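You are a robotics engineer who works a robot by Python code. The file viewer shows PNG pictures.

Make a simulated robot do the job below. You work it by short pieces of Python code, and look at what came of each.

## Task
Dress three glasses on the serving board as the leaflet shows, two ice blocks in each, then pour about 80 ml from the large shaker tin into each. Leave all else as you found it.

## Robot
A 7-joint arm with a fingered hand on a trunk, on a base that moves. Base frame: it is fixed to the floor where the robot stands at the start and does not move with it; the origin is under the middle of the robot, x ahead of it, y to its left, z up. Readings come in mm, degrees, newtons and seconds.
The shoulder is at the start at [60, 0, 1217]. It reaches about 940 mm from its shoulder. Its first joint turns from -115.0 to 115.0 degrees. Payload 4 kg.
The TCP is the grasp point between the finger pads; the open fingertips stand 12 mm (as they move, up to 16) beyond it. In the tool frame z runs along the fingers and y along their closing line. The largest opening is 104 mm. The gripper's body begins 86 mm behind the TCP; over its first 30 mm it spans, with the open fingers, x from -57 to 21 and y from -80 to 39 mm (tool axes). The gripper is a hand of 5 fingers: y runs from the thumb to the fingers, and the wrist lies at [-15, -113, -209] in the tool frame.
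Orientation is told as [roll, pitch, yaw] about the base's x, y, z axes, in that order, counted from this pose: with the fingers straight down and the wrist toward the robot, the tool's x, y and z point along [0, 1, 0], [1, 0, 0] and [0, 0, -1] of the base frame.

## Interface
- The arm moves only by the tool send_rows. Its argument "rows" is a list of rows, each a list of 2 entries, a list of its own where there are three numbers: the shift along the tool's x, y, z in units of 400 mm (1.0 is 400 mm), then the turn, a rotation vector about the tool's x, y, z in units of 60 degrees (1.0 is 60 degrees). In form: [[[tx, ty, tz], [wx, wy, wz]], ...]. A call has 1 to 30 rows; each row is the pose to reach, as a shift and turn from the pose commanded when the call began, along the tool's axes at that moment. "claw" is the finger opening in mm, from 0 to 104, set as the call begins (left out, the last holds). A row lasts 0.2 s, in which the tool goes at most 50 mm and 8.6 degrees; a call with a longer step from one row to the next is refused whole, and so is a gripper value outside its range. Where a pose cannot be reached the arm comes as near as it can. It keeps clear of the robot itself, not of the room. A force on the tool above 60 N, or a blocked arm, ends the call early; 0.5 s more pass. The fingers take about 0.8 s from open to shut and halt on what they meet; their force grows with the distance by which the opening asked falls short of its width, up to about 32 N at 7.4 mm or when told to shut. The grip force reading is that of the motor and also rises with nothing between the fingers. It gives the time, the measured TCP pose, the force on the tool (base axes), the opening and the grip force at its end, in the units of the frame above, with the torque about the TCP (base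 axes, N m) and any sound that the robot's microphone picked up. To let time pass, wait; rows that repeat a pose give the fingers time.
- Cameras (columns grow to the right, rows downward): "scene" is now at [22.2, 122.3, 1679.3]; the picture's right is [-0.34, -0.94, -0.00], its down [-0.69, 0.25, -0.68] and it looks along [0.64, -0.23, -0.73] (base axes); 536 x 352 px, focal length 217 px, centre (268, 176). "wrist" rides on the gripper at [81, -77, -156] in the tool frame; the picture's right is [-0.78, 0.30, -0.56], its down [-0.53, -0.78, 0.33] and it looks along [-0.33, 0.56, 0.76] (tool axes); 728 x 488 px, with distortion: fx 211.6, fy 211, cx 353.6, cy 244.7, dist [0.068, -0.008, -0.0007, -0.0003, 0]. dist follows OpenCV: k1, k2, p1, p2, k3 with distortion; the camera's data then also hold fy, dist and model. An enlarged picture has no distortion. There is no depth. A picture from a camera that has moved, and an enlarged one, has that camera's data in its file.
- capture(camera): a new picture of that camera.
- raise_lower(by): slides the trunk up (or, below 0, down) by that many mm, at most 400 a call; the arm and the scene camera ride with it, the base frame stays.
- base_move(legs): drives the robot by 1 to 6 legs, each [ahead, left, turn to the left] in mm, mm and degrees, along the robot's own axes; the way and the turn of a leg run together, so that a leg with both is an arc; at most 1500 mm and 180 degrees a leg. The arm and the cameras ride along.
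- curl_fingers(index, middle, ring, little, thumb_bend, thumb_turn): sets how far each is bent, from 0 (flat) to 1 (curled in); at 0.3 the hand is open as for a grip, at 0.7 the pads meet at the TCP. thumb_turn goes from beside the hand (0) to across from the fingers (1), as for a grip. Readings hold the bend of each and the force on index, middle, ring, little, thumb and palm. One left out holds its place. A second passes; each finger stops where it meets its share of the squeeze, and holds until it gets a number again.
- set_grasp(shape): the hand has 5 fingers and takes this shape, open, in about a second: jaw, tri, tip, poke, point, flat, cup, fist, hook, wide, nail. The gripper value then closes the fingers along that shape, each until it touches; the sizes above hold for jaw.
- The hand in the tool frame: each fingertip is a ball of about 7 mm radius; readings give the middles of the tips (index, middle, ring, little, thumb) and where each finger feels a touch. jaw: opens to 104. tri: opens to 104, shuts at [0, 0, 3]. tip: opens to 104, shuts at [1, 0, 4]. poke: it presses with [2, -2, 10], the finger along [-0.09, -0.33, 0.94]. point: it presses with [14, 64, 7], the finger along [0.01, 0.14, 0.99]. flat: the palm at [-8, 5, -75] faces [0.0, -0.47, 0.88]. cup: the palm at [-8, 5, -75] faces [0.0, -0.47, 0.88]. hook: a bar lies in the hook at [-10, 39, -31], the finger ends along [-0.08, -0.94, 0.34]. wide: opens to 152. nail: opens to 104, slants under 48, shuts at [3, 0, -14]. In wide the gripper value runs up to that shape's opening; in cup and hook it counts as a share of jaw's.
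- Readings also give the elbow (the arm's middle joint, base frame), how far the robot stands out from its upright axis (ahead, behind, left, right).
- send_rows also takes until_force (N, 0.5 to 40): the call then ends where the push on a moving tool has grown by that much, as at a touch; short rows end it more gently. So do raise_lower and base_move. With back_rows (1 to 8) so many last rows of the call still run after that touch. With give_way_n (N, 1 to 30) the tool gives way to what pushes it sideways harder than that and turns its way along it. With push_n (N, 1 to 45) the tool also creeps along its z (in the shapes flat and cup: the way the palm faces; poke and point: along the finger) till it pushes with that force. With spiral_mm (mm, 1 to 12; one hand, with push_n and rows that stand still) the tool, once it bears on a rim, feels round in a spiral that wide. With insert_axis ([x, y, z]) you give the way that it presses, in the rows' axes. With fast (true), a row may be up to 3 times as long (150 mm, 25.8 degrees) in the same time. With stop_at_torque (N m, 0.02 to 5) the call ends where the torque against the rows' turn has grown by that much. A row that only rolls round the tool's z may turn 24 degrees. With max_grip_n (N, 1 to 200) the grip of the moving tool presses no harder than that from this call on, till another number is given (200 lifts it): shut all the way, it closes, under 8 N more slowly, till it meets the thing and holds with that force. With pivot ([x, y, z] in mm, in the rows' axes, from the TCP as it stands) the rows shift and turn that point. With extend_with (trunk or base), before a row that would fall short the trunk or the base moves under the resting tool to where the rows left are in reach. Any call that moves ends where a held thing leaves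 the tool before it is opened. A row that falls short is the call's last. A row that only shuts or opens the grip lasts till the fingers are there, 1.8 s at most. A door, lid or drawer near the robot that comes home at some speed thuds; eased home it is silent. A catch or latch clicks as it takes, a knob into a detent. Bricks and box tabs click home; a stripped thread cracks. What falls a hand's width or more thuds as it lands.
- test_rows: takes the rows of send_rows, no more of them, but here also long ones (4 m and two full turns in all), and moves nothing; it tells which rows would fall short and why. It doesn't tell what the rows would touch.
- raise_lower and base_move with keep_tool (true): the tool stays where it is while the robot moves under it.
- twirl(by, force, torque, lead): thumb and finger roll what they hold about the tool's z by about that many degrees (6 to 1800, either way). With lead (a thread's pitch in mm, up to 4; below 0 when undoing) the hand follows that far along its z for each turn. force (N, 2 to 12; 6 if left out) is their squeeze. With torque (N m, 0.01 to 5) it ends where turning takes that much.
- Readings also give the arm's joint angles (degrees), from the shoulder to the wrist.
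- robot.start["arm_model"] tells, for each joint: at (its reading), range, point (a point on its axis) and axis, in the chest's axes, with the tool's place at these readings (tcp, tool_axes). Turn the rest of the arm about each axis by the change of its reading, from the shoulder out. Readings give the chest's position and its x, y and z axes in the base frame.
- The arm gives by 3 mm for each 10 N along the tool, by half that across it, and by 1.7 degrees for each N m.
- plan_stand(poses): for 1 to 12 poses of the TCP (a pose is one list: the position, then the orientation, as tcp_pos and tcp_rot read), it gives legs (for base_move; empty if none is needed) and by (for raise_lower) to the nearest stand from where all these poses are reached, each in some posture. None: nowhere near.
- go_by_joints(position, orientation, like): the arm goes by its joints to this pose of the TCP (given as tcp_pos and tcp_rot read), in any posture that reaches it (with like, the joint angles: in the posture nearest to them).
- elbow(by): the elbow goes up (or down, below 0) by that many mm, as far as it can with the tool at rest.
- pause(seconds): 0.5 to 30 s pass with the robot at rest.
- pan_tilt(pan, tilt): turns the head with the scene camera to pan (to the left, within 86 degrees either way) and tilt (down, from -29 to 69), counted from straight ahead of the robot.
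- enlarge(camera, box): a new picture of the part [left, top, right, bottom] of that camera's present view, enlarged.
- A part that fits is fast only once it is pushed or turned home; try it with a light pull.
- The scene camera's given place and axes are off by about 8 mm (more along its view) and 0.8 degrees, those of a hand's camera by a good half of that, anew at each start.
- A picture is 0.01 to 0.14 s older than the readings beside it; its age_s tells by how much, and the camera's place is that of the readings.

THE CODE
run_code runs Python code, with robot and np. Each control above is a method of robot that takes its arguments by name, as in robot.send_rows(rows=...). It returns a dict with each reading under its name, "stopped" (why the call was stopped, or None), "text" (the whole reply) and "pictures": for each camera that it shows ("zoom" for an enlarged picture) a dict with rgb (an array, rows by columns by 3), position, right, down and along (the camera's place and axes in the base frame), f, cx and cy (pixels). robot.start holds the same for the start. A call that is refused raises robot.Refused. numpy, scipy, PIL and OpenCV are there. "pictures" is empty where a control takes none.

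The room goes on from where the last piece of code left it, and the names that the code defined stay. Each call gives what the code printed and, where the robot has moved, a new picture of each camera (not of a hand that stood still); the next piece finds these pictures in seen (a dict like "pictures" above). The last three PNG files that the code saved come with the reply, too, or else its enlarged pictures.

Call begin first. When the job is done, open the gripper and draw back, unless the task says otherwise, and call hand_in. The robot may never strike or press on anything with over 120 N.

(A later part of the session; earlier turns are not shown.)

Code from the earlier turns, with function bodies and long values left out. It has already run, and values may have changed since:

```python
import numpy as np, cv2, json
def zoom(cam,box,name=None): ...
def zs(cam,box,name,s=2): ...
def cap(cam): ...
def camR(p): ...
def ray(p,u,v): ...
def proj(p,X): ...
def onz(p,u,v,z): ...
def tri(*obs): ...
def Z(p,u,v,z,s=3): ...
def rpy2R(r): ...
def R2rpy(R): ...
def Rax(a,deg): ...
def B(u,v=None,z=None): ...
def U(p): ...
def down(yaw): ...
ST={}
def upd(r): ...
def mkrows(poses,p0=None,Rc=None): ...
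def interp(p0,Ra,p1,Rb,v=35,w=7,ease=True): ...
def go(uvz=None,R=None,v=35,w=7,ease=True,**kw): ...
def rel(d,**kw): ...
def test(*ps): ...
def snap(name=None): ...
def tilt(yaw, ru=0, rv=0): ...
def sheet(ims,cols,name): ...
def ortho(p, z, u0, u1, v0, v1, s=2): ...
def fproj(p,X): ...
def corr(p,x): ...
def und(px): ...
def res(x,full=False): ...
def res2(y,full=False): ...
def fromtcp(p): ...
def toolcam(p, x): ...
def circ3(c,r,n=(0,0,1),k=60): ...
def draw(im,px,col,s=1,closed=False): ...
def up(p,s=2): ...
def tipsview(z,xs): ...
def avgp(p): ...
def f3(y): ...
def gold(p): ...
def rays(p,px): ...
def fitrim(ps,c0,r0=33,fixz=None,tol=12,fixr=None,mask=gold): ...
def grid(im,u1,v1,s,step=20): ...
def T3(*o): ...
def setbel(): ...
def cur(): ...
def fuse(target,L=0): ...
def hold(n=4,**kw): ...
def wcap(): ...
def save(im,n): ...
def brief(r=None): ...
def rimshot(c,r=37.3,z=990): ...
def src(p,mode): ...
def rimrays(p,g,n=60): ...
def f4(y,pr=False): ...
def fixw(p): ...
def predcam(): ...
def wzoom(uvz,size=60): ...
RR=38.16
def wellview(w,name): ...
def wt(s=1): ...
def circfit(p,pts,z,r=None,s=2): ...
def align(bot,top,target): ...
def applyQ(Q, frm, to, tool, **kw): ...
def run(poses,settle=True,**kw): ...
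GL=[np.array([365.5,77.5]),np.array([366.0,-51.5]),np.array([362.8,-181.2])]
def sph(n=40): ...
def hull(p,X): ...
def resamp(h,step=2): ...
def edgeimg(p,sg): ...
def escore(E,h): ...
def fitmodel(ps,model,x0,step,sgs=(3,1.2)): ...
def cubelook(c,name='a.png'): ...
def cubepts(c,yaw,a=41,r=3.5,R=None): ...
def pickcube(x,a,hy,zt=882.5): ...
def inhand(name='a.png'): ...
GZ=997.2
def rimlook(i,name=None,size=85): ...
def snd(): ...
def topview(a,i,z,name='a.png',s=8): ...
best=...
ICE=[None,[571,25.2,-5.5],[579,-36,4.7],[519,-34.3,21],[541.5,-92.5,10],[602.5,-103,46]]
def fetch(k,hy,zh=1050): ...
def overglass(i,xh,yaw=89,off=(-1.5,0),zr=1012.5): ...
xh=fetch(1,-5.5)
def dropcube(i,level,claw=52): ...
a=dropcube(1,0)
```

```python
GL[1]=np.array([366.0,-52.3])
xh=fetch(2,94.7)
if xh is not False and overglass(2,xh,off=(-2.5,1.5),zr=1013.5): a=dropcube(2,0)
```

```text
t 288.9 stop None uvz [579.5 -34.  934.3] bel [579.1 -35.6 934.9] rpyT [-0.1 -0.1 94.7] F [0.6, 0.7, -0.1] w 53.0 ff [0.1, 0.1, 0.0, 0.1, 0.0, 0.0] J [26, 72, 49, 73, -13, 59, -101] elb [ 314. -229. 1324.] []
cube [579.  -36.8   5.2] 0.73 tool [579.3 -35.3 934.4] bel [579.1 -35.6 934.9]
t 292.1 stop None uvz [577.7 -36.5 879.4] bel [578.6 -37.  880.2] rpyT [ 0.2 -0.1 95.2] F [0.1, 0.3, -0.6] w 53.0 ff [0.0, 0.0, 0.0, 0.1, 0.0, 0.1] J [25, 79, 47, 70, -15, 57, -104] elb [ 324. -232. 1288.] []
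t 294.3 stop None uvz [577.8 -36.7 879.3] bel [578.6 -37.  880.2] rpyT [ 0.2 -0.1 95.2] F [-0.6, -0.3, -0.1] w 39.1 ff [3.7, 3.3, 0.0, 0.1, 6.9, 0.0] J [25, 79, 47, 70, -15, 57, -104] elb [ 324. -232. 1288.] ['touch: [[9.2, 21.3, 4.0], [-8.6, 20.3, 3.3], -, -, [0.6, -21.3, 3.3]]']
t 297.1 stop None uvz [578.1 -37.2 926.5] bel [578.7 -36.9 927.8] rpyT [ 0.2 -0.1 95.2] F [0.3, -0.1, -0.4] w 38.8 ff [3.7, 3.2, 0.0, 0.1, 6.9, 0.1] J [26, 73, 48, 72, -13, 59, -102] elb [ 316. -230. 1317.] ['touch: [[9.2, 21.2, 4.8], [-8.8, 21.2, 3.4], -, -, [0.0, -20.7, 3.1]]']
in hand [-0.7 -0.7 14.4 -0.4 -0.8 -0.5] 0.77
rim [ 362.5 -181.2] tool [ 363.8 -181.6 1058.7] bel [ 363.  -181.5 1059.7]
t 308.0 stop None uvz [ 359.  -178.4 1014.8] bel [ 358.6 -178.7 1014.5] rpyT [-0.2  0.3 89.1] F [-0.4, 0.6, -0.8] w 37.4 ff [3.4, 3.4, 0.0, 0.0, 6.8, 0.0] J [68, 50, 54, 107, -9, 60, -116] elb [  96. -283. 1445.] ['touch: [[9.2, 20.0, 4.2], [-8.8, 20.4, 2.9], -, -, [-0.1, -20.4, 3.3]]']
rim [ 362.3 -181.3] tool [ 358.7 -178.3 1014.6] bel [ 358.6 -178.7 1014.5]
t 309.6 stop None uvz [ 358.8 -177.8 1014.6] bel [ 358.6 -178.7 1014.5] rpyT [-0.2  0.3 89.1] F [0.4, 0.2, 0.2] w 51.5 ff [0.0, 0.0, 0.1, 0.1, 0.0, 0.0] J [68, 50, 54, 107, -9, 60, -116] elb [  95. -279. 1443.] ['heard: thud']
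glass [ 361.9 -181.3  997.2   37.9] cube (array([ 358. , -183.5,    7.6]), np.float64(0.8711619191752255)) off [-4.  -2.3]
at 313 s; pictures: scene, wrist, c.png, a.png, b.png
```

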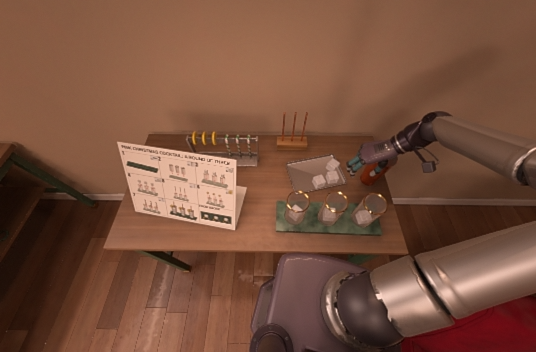

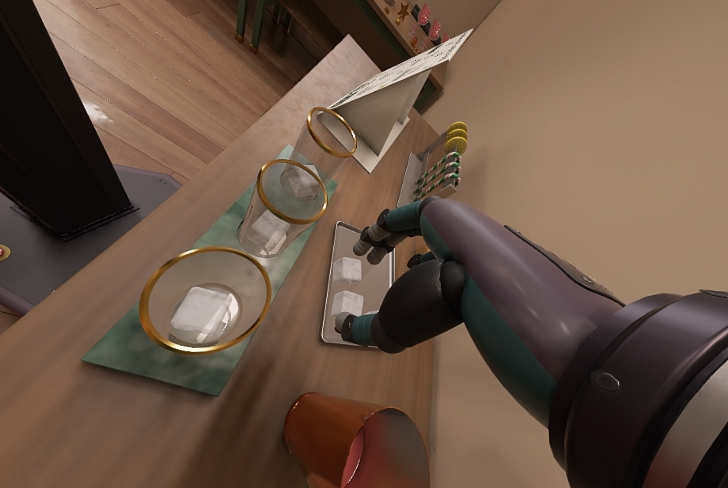

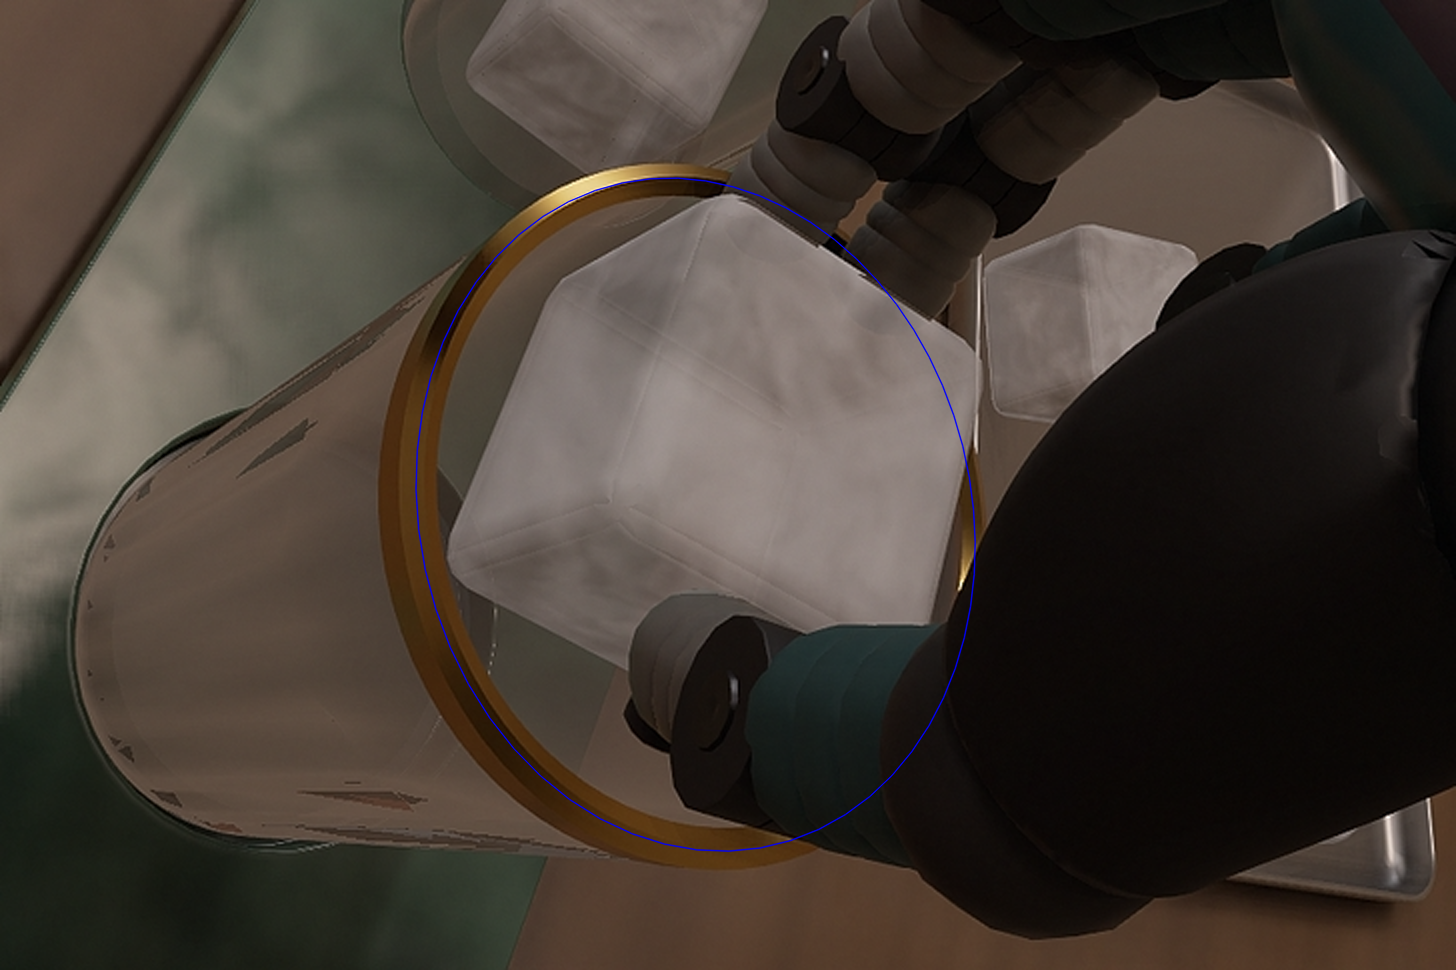

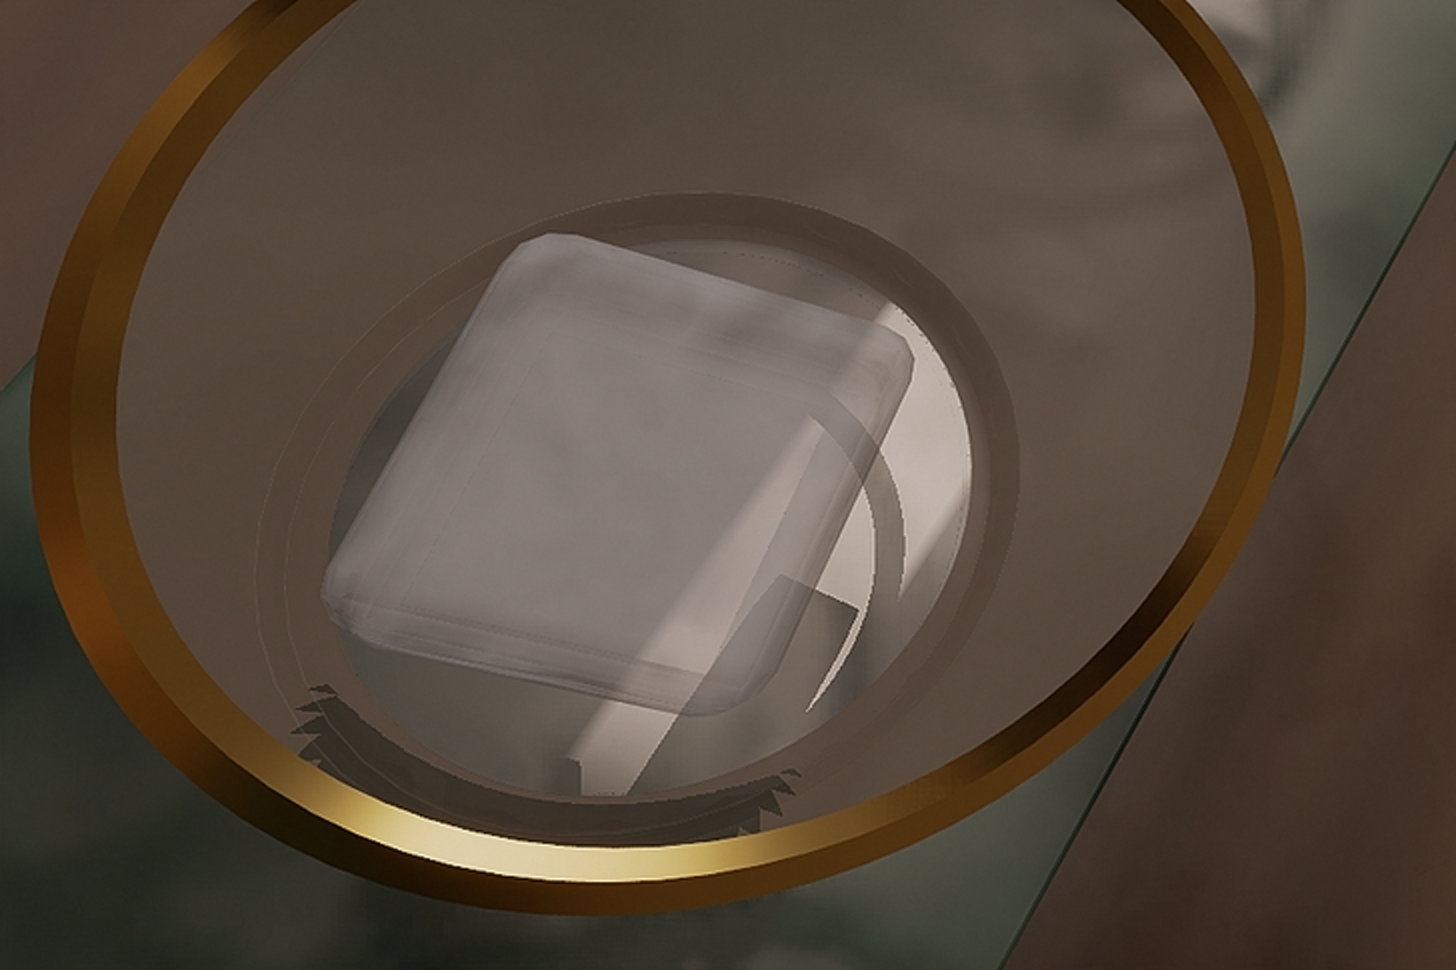

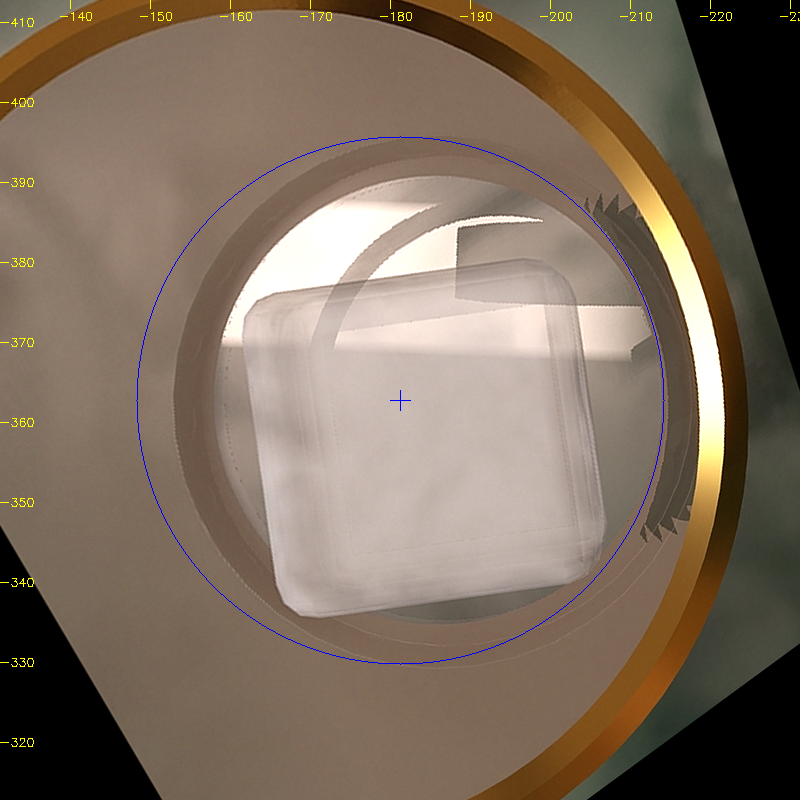

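```python
def setdown(maxd=10):
    rel([0,0,-maxd],v=2,ease=False,until_force=2.5)
    for i in range(5):
        f=wt()
        if f[2]>-1.8:break
        rel([0,0,-0.8])
    print('down at',U(ST['tcp_pos']),U(f).round(2).tolist())
def twist(i,ang,y0=115):
    go([*GL[i],1045],down(y0),claw=96);g,a=rimlook(i)
    p=U(cur()[0])+np.r_[g,987]-U(a['tool'][0])
    go([p[0],p[1],1015],v=15);r=go(p,v=8,until_force=3)
    if r['stopped']: return
    hold(8,claw=60,max_grip_n=18);brief()
    rel([0,0,4],v=2);brief()
    go(None,down(y0+ang),w=3);brief()
    setdown();hold(4,claw=82);hold(4,claw=96);setbel();rel([0,0,55],v=15)
def lookin(i,level):
    go([*(GL[i]+[85,45]),1050+0*level],down(89))
    a=wzoom([*GL[i],900+41*level],80);save(up(a),'a.png');topview(a,i,906+41*level,'b.png')
    g=fitrim([a],[*GL[i],GZ],RR,fixz=GZ)[0]
    best=max([fitmodel([a],lambda x:cubepts([x[0],x[1],886+41*level],x[2]),[*GL[i],y],[1.5,1.5,3]) for y in(-30,-15,0,15,30,45)],key=lambda t:t[1]);print('glass',g,'cube',best,'off',best[0][:2]-g[:2])
    return a
rel([0,0,15]);go([400,50,1065],down(100))
twist(0,-70);a=lookin(0,0)
```

```text
rim [365.6  77.9] tool [ 365.5   78.  1045.1] bel [ 365.3   77.9 1045. ]
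t 325.1 stop None uvz [365.5  77.9 986.5] bel [365.5  77.8 986.9] rpyT [  0.    0.  114.9] F [1.0, 0.0, -0.2] w 69.0 ff [8.4, 6.9, 0.0, 0.0, 16.1, 0.0] J [32, 53, 57, 117, -12, 44, -103] elb [ 252. -217. 1426.] ['touch: [[7.5, 36.9, 4.3], [-7.3, 36.5, 3.8], -, -, [0.3, -38.2, 3.2]]']
t 326.0 stop None uvz [365.1  78.  989.1] bel [365.4  77.8 990.6] rpyT [ -0.1  -0.1 114.9] F [-0.4, 0.2, -5.0] w 69.3 ff [8.9, 7.1, 0.0, 0.1, 15.9, 0.0] J [33, 53, 57, 117, -11, 45, -103] elb [ 249. -216. 1429.] ['touch: [[8.7, 37.1, 4.5], [-6.9, 35.9, 2.6], -, -, [1.8, -38.0, 3.0]]']
t 333.7 stop None uvz [365.8  79.8 988.4] bel [365.5  78.2 990.2] rpyT [-0.1  0.1 45.4] F [0.1, 0.1, -4.6] w 70.0 ff [8.6, 7.6, 0.0, 0.0, 15.6, 0.0] J [36, 40, 55, 140, 14, -10, -69] elb [ 199. -187. 1486.] ['touch: [[8.6, 37.3, 3.2], [-8.1, 38.0, 3.3], -, -, [1.0, -38.5, 2.6]]']
STOPPED stopped in row 5: the force on the tool changed by as much as was asked; the commanded pos
down at [366.5  77.2 985.5] [-0.46, -0.32, -0.54]
glass [364.9  79.  997.2  37.7] cube (array([362.7,  74.6,  69.1]), np.float64(0.9474018693631854)) off [-2.1 -4.5]
at 344 s; pictures: scene, wrist, a.png, b.png
```

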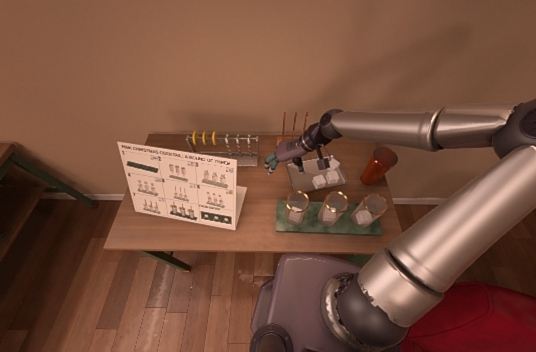

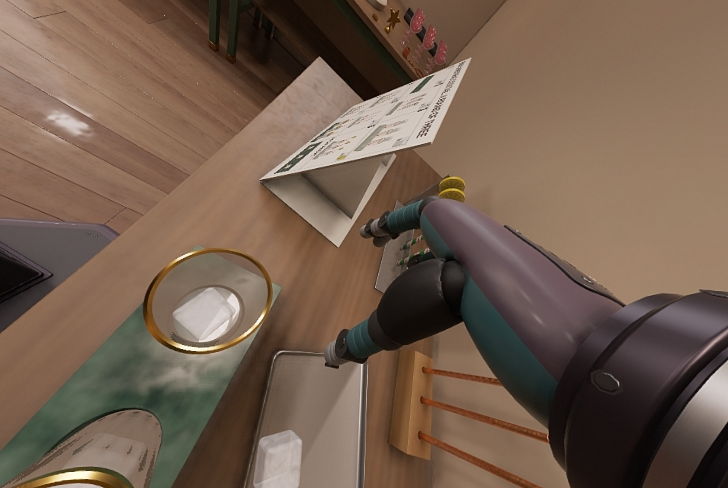

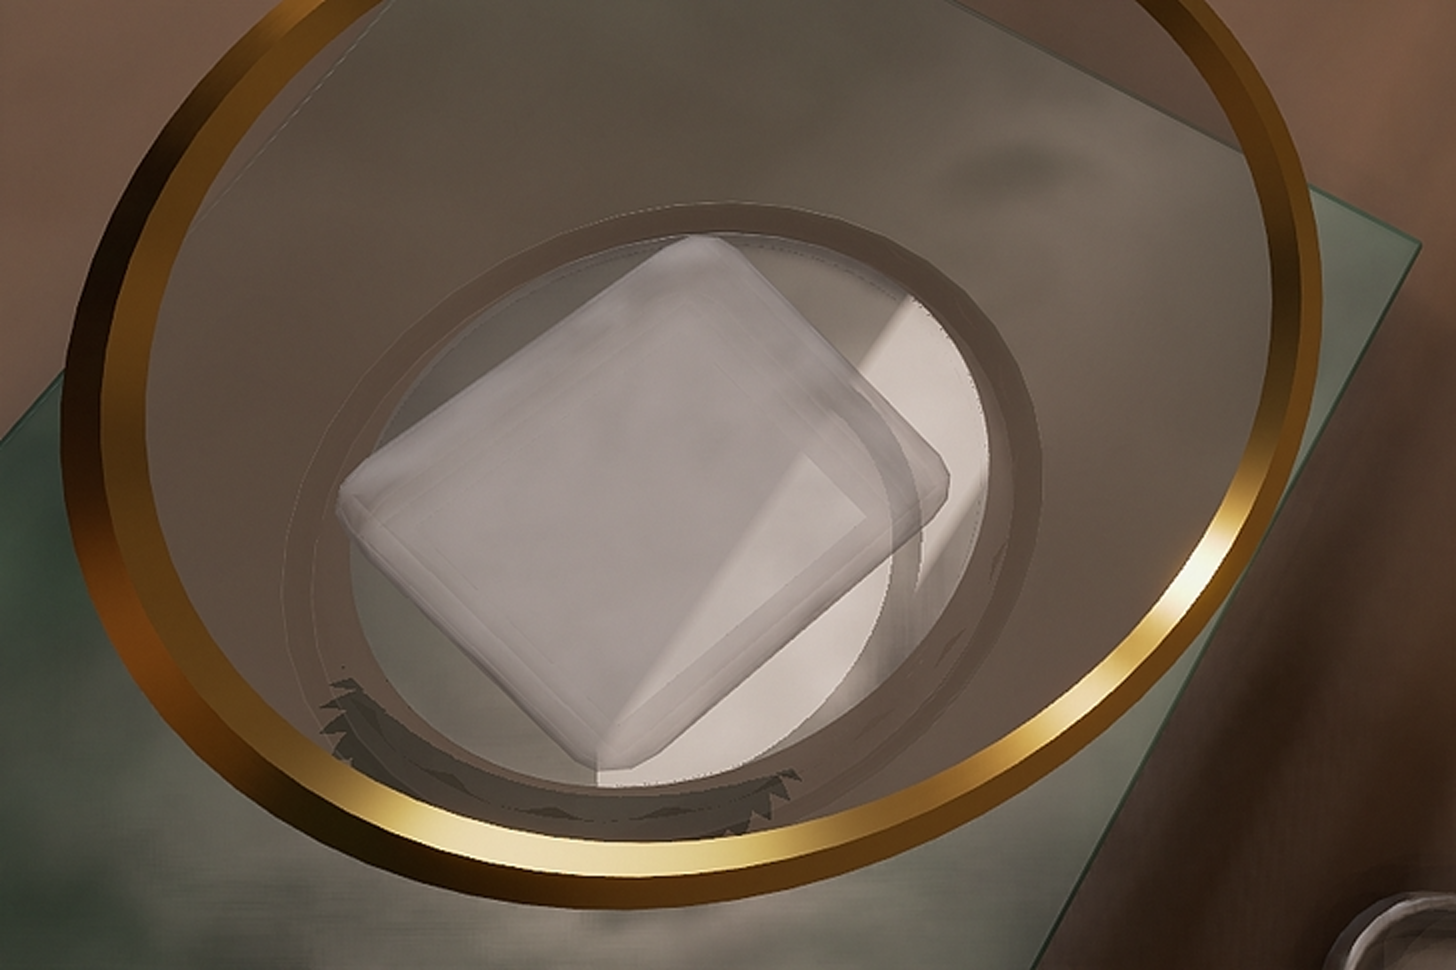

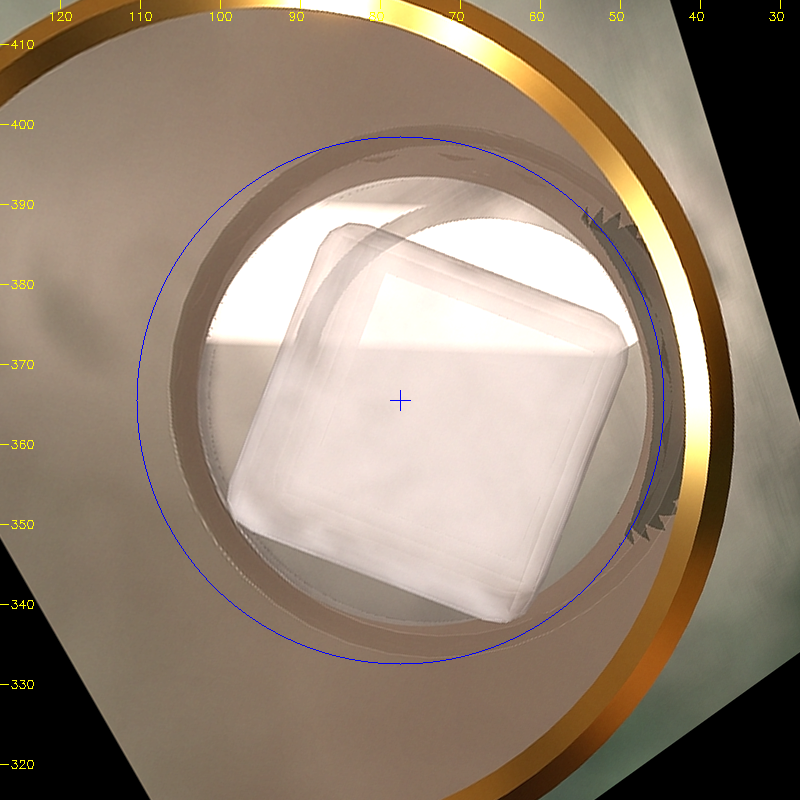

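```python
GL[0]=np.array([365.2,79.0])
twist(0,-70.5);a=lookin(0,0)
```

```text
rim [364.6  79.7] tool [ 365.1   77.7 1045.5] bel [ 365.    78.6 1045.1]
t 352.7 stop None uvz [364.9  80.6 986.8] bel [364.7  80.6 986.7] rpyT [ -0.1  -0.2 114.9] F [0.3, 0.0, -0.2] w 68.5 ff [9.2, 8.4, 0.1, 0.1, 18.1, 0.0] J [32, 54, 58, 117, -13, 44, -101] elb [ 256. -220. 1426.] ['touch: [[9.6, 37.3, 3.7], [-7.5, 35.7, 3.8], -, -, [0.1, -37.7, 3.6]]']
t 353.7 stop None uvz [364.4  82.4 989.2] bel [364.6  81.  990.4] rpyT [ -0.1  -0.1 114.9] F [-0.2, -0.5, -4.9] w 67.9 ff [9.9, 8.2, 0.0, 0.0, 18.0, 0.1] J [33, 54, 58, 117, -13, 44, -101] elb [ 250. -220. 1423.] ['touch: [[7.7, 36.8, 4.1], [-6.8, 36.3, 4.4], -, -, [0.9, -37.1, 2.9]]']
t 361.5 stop None uvz [363.1  80.  989.7] bel [364.3  80.8 990.2] rpyT [-0.   0.1 44.6] F [0.3, -0.7, -4.7] w 67.7 ff [10.2, 8.1, 0.0, 0.1, 18.0, 0.0] J [36, 40, 55, 141, 13, -11, -67] elb [ 203. -184. 1488.] ['touch: [[7.7, 37.1, 4.1], [-9.2, 36.1, 4.1], -, -, [1.0, -37.9, 3.0]]']
STOPPED stopped in row 5: the force on the tool changed by as much as was asked; the commanded pos
down at [364.1  79.3 985.5] [0.83, -0.81, 0.83]
glass [364.3  80.4 997.2  37.6] cube (array([359.9,  82.2,  -1.1]), np.float64(0.8442562475780858)) off [-4.4  1.9]
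at 372 s; pictures: scene, wrist, a.png, b.png
```

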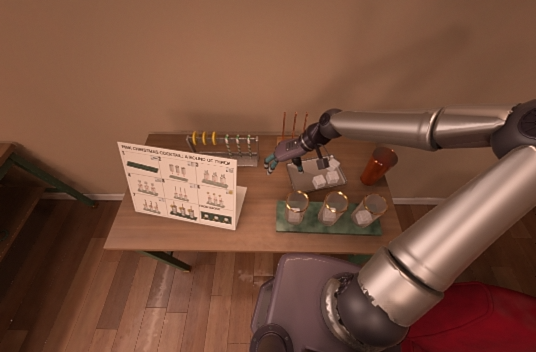

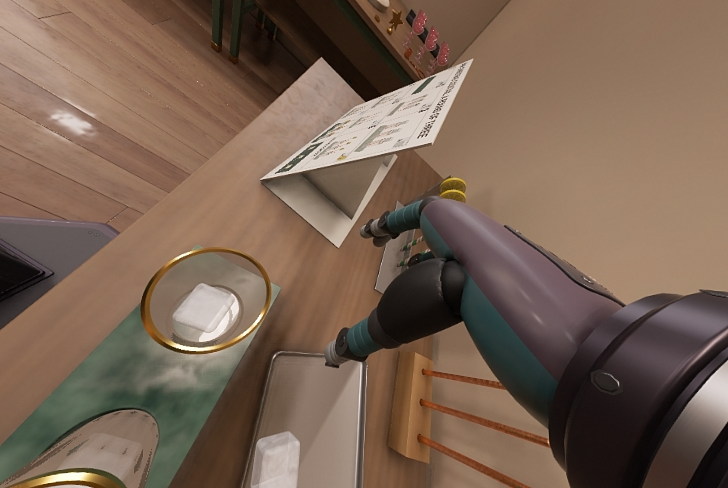

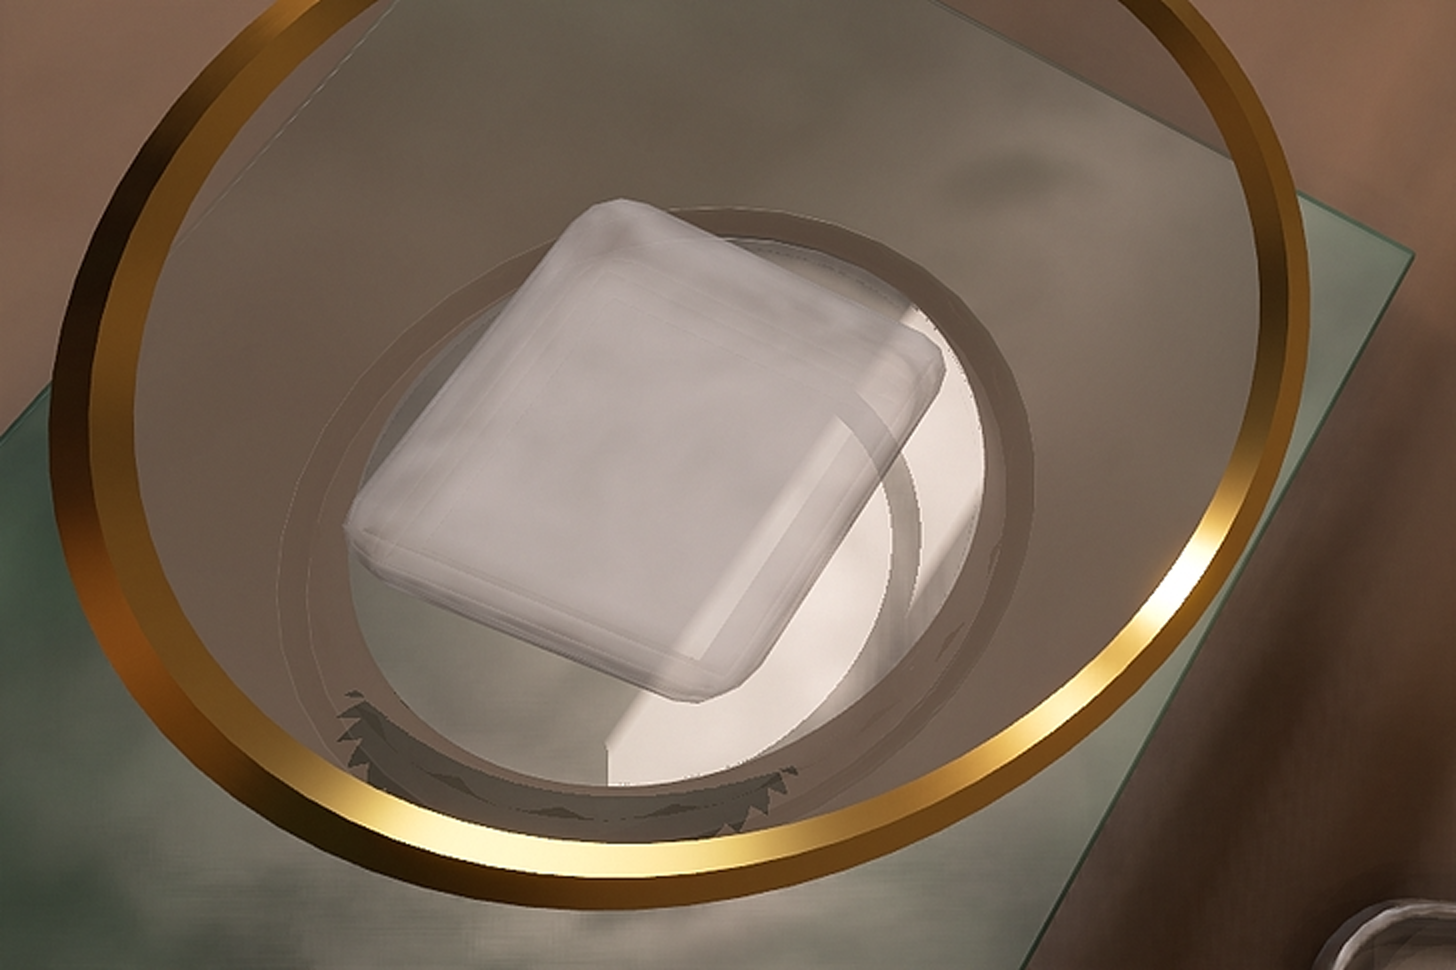

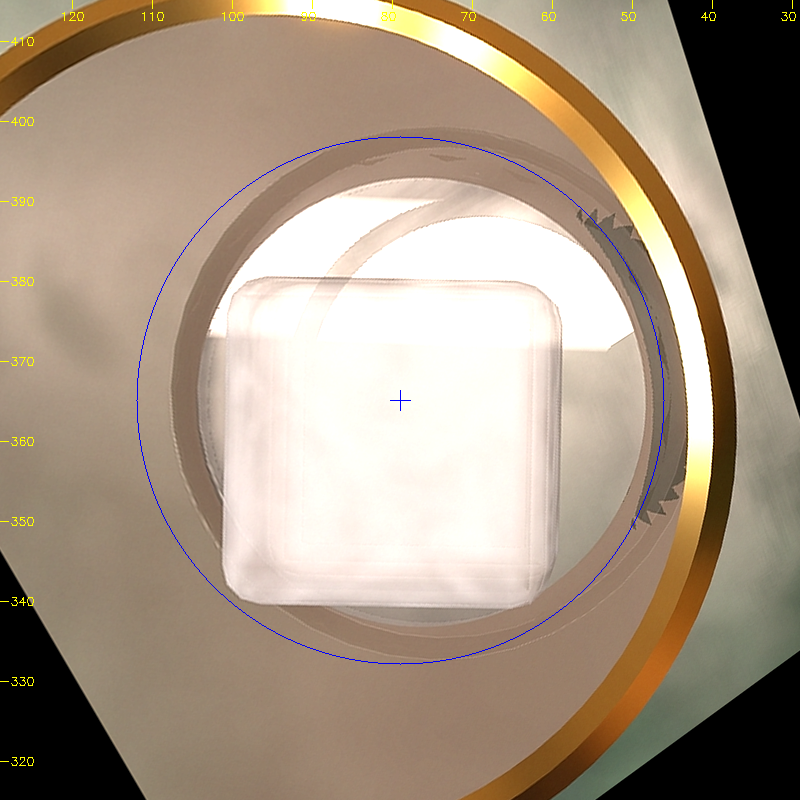

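```python
GL[0]=np.array([364.5,80.0]);GL[2]=np.array([362.3,-181.2])
xh=fetch(3,21)
if xh is not False and overglass(0,xh,off=(-2.5,1.0),zr=1013.0): a=dropcube(0,1)
```

```text
t 378.7 stop None uvz [519.8 -36.9 934. ] bel [519.2 -35.  934.7] rpyT [ 0.2 -0.1 20.9] F [-0.3, 1.1, 0.3] w 53.5 ff [0.0, 0.0, 0.0, 0.0, 0.0, 0.0] J [28, 51, 35, 115, 6, -8, -52] elb [ 261. -193. 1437.] []
cube [517.9 -33.7  21.4] 0.91 tool [520.1 -36.2 934.4] bel [519.2 -35.  934.7]
t 382.0 stop None uvz [517.5 -32.4 881.9] bel [517.2 -32.5 880.7] rpyT [ 0.2 -0.2 21.4] F [0.4, -1.9, 0.8] w 53.5 ff [0.1, 0.1, 0.1, 0.0, 0.1, 0.0] J [28, 61, 34, 113, 6, -14, -57] elb [ 288. -215. 1392.] []
t 384.2 stop None uvz [517.4 -32.3 881.9] bel [517.2 -32.5 880.7] rpyT [ 0.2 -0.2 21.4] F [1.0, -0.1, 0.8] w 37.8 ff [3.8, 3.8, 0.0, 0.1, 7.6, 0.0] J [28, 61, 34, 113, 6, -14, -57] elb [ 287. -218. 1392.] ['touch: [[8.7, 20.0, 4.1], [-8.8, 19.6, 3.8], -, -, [-0.3, -21.7, 2.6]]']
t 387.0 stop None uvz [515.9 -30.8 929.2] bel [516.9 -32.  928.7] rpyT [ 0.2 -0.2 21.4] F [-0.4, -0.5, -1.5] w 37.8 ff [3.8, 3.6, 0.1, 0.0, 7.4, 0.1] J [28, 52, 36, 116, 8, -10, -55] elb [ 267. -197. 1433.] ['touch: [[9.4, 19.9, 3.7], [-8.4, 19.8, 3.8], -, -, [-0.3, -22.1, 2.8]]']
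in hand [-3.5 -0.3 17.5  2.   0.3 -0.1] 0.8
rim [365.4  80.8] tool [ 365.    80.7 1059.8] bel [ 364.5   80.3 1060. ]
t 397.7 stop None uvz [ 359.3   82.7 1012. ] bel [ 359.   82. 1013.] rpyT [ 0.   0.3 89. ] F [-0.1, -0.1, -0.2] w 35.2 ff [3.1, 3.1, 0.0, 0.0, 6.1, 0.1] J [41, 46, 62, 127, -5, 28, -87] elb [ 204. -219. 1463.] ['touch: [[8.5, 19.0, 4.5], [-7.9, 19.8, 3.2], -, -, [-0.3, -22.0, 3.8]]']
rim [364.9  79.4] tool [ 359.4   81.9 1012.2] bel [ 359.   82. 1013.]
t 399.6 stop None uvz [ 359.6   82.9 1012. ] bel [ 359.   82. 1013.] rpyT [-0.1  0.2 89. ] F [0.1, 1.2, 2.2] w 52.5 ff [0.0, 2.3, 0.0, 0.0, 0.0, 0.1] J [41, 46, 62, 127, -5, 28, -87] elb [ 202. -218. 1462.] ['touch: [-, [-11.5, 32.1, 11.8], -, -, -]']
glass [364.   81.4 997.2  37.8] cube (array([359.7,  77.2,  18.3]), np.float64(0.8904326102718759)) off [-4.3 -4.2]
at 403 s; pictures: scene, wrist, c.png, a.png, b.png
```

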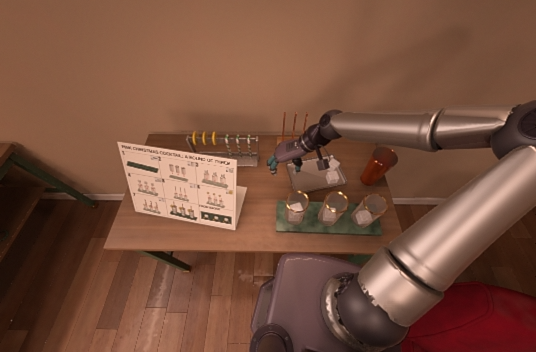

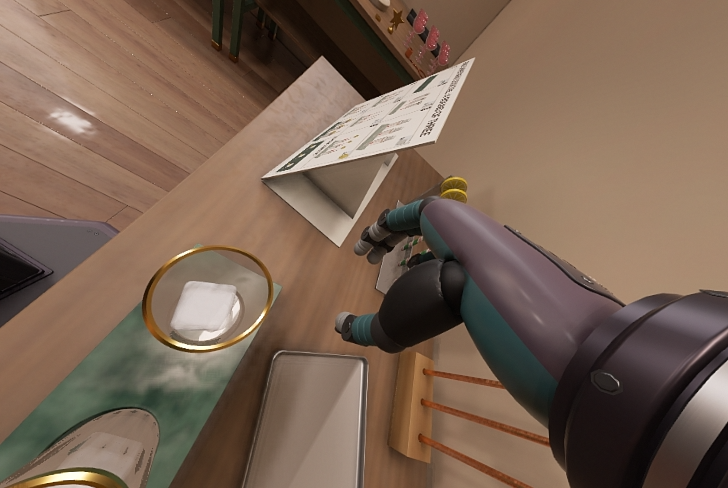

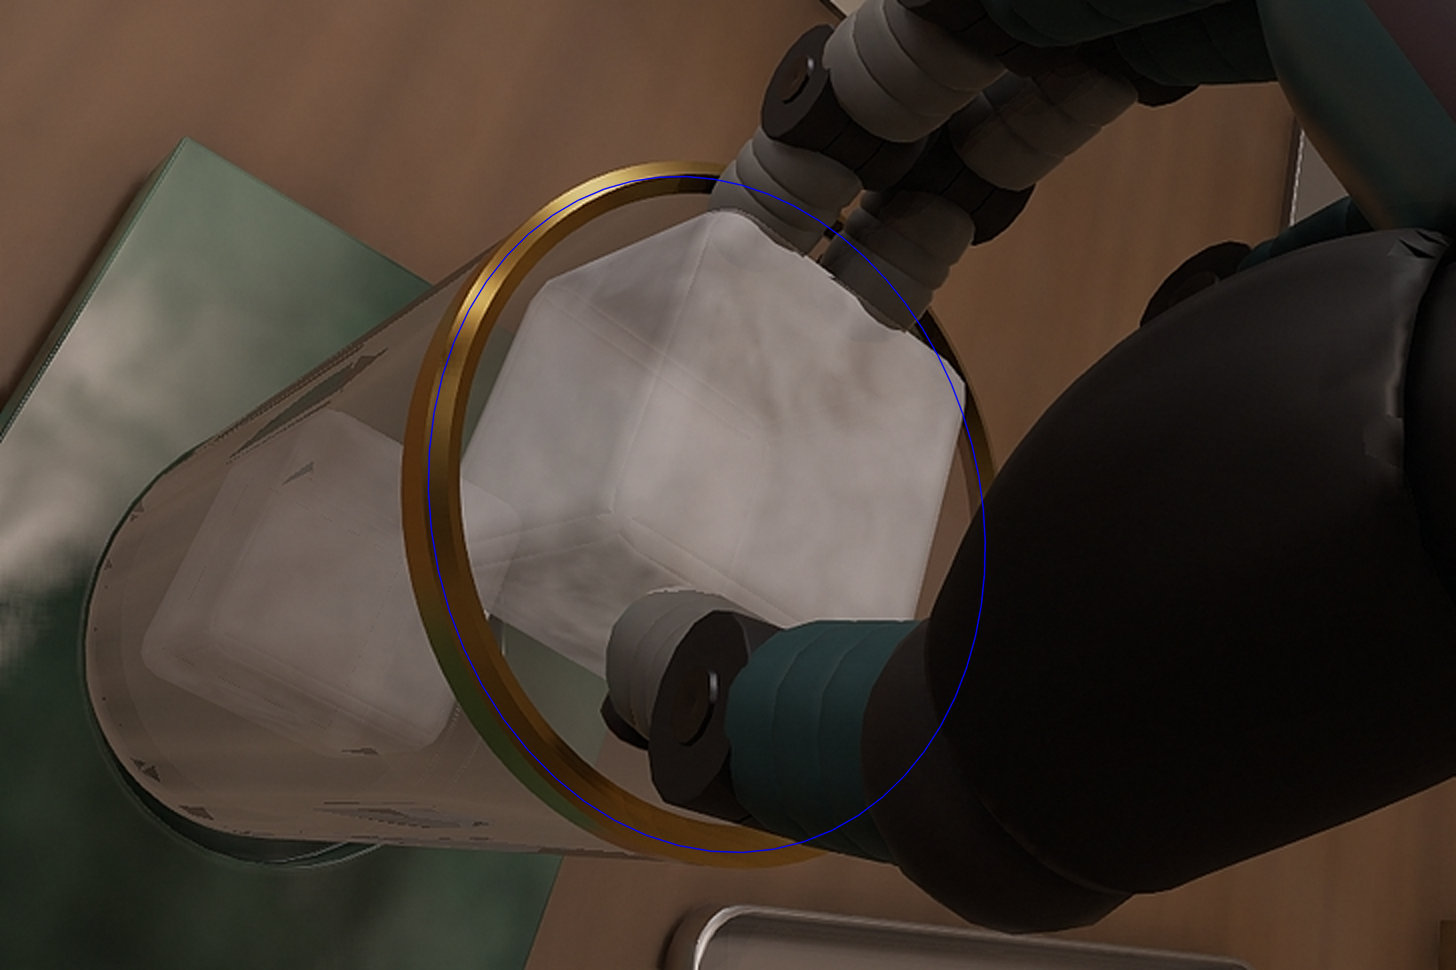

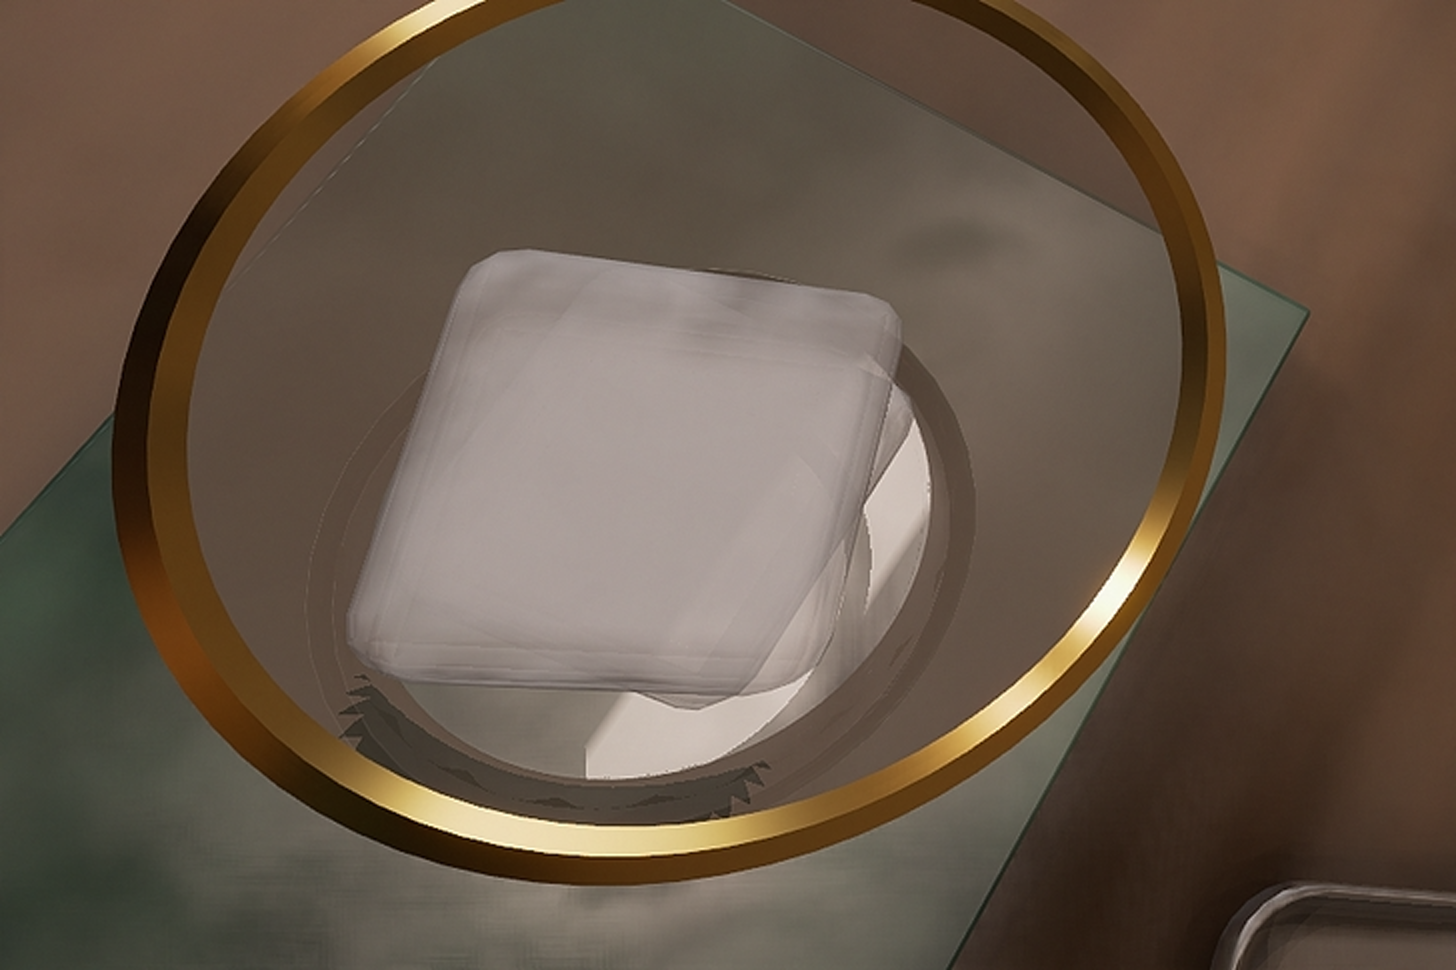

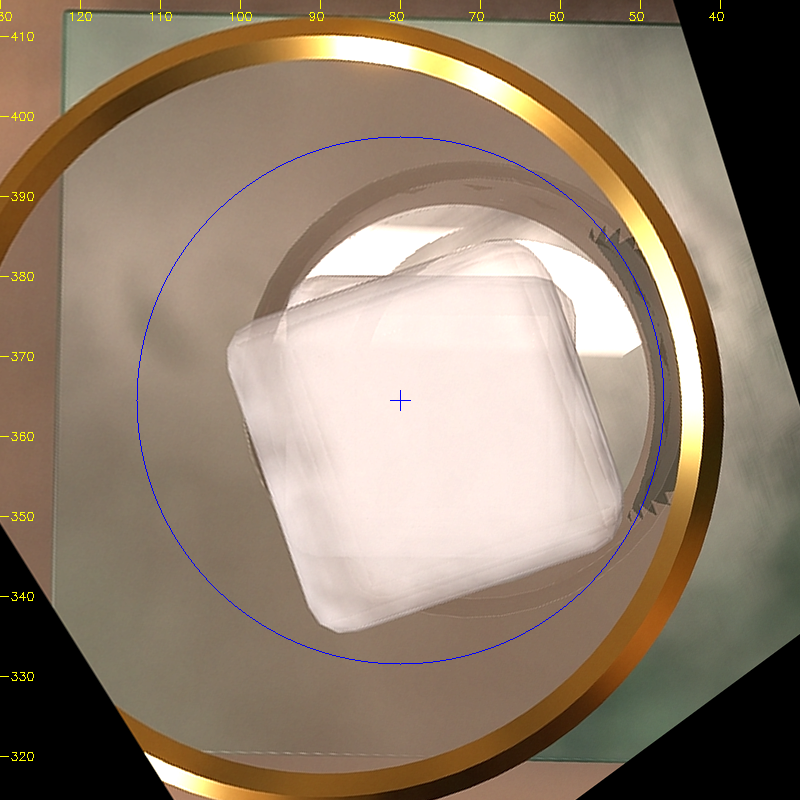

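```python
def pickcube(x,a,hy,zt=877):
    d=np.array([x[0],x[1],zt])-U(a['tool'][0]);p=U(cur()[0])+d
    go([p[0],p[1],903],down(hy),v=12);x,a=cubelook(x,'a.png');p=U(cur()[0])+np.array([x[0],x[1],zt])-U(a['tool'][0])
    r=go(p,v=6,until_force=3);brief()
    if r['stopped']: return False
    hold(8,claw=25,max_grip_n=9);brief()
    rel([0,0,8],v=4);rel([0,0,40],v=15);brief();return True
def fetch(k,hy,zh=1050):
    c=ICE[k];go([c[0],c[1],zh],down(hy),claw=54);go([c[0],c[1],935],v=20);brief()
    x,a=cubelook(c,'a.png')
    if np.linalg.norm(x[:2]-c[:2])>4 or abs(x[2]-c[2])>5: print('odd fit');return False
    if not pickcube(x,a,hy+x[2]-c[2]): return False
    return inhand('b.png')
GL[0]=np.array([364.2,80.8])
go([540,20,1090],down(30));xh=fetch(5,-44,1090)
if xh is not False:
    go([590,-90,1060],v=25);go([520,-60,1060],down(20))
    if overglass(1,xh,yaw=87,off=(-2.5,0.5),zr=1014.5): a=dropcube(1,1,claw=50)
```

```text
t 413.8 stop None uvz [ 603.  -103.8  935.7] bel [ 602.6 -103.2  935.2] rpyT [  0.1   0.2 -43.8] F [0.0, 0.3, 0.4] w 53.7 ff [0.0, 0.0, 0.1, 0.0, 0.0, 0.0] J [-38, 57, -36, 98, 16, 6, 37] elb [ 327.  106. 1407.] []
cube [ 602.8 -102.6   45.8] 0.86 tool [ 603.4 -103.4  935.4] bel [ 602.6 -103.2  935.2]
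cube [ 603.7 -103.3   46.1] 0.83 tool [ 602.4 -102.7  902.9] bel [ 602.1 -102.5  902.9]
t 417.6 stop None uvz [ 604.5 -101.9  876.4] bel [ 603.6 -102.8  876.8] rpyT [  0.1   0.2 -44.2] F [-0.2, 0.0, -0.2] w 53.7 ff [0.0, 0.0, 0.0, 0.1, 0.1, 0.1] J [-37, 66, -34, 95, 19, 2, 39] elb [ 355.  113. 1361.] []
t 419.9 stop None uvz [ 604.5 -101.8  876.1] bel [ 603.6 -102.8  876.8] rpyT [  0.1   0.2 -44.2] F [-0.7, -0.4, -0.7] w 39.1 ff [3.8, 3.9, 0.0, 0.1, 7.4, 0.0] J [-37, 66, -34, 95, 19, 2, 39] elb [ 352.  108. 1363.] ['touch: [[8.0, 20.7, 4.5], [-8.6, 21.4, 2.8], -, -, [-0.7, -21.2, 3.3]]']
t 422.8 stop None uvz [ 604.  -101.6  923.2] bel [ 603.6 -102.7  924.4] rpyT [  0.1   0.2 -44.2] F [0.0, -0.1, -0.8] w 39.1 ff [3.8, 3.9, 0.1, 0.0, 7.6, 0.0] J [-39, 59, -37, 98, 17, 5, 38] elb [ 330.  112. 1397.] ['touch: [[8.5, 21.0, 3.4], [-9.0, 21.0, 3.6], -, -, [0.1, -21.2, 3.3]]']
in hand [-2.2  0.2 11.6 -0.5 -0.5  1.6] 0.78
rim [366.8 -51.8] tool [ 365.   -53.2 1059.1] bel [ 365.5  -52.3 1059.9]
t 438.1 stop None uvz [ 361.5  -51.4 1015.8] bel [ 362.5  -50.6 1015.4] rpyT [-0.1  0.1 87. ] F [0.4, 0.5, -0.5] w 37.5 ff [3.9, 3.3, 0.1, 0.0, 7.0, 0.0] J [68, 60, 72, 121, -28, 48, -83] elb [ 103. -312. 1393.] ['touch: [[7.6, 19.4, 4.2], [-6.7, 19.9, 3.0], -, -, [-0.1, -22.1, 3.3]]']
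rim [365.8 -52. ] tool [ 362.4  -51.3 1015.6] bel [ 362.5  -50.6 1015.4]
t 439.7 stop None uvz [ 361.5  -51.  1015.8] bel [ 362.5  -50.6 1015.4] rpyT [-0.1  0.1 87. ] F [0.8, 0.8, 0.0] w 50.5 ff [0.0, 0.0, 0.0, 0.1, 0.1, 0.0] J [68, 60, 72, 121, -28, 48, -83] elb [ 103. -312. 1393.] []
glass [366.  -52.  997.2  37.8] cube (array([362.1, -51.4,   2.5]), np.float64(0.8694095736464742)) off [-4.   0.7]
at 443 s; pictures: scene, wrist, c.png, a.png, b.png
```

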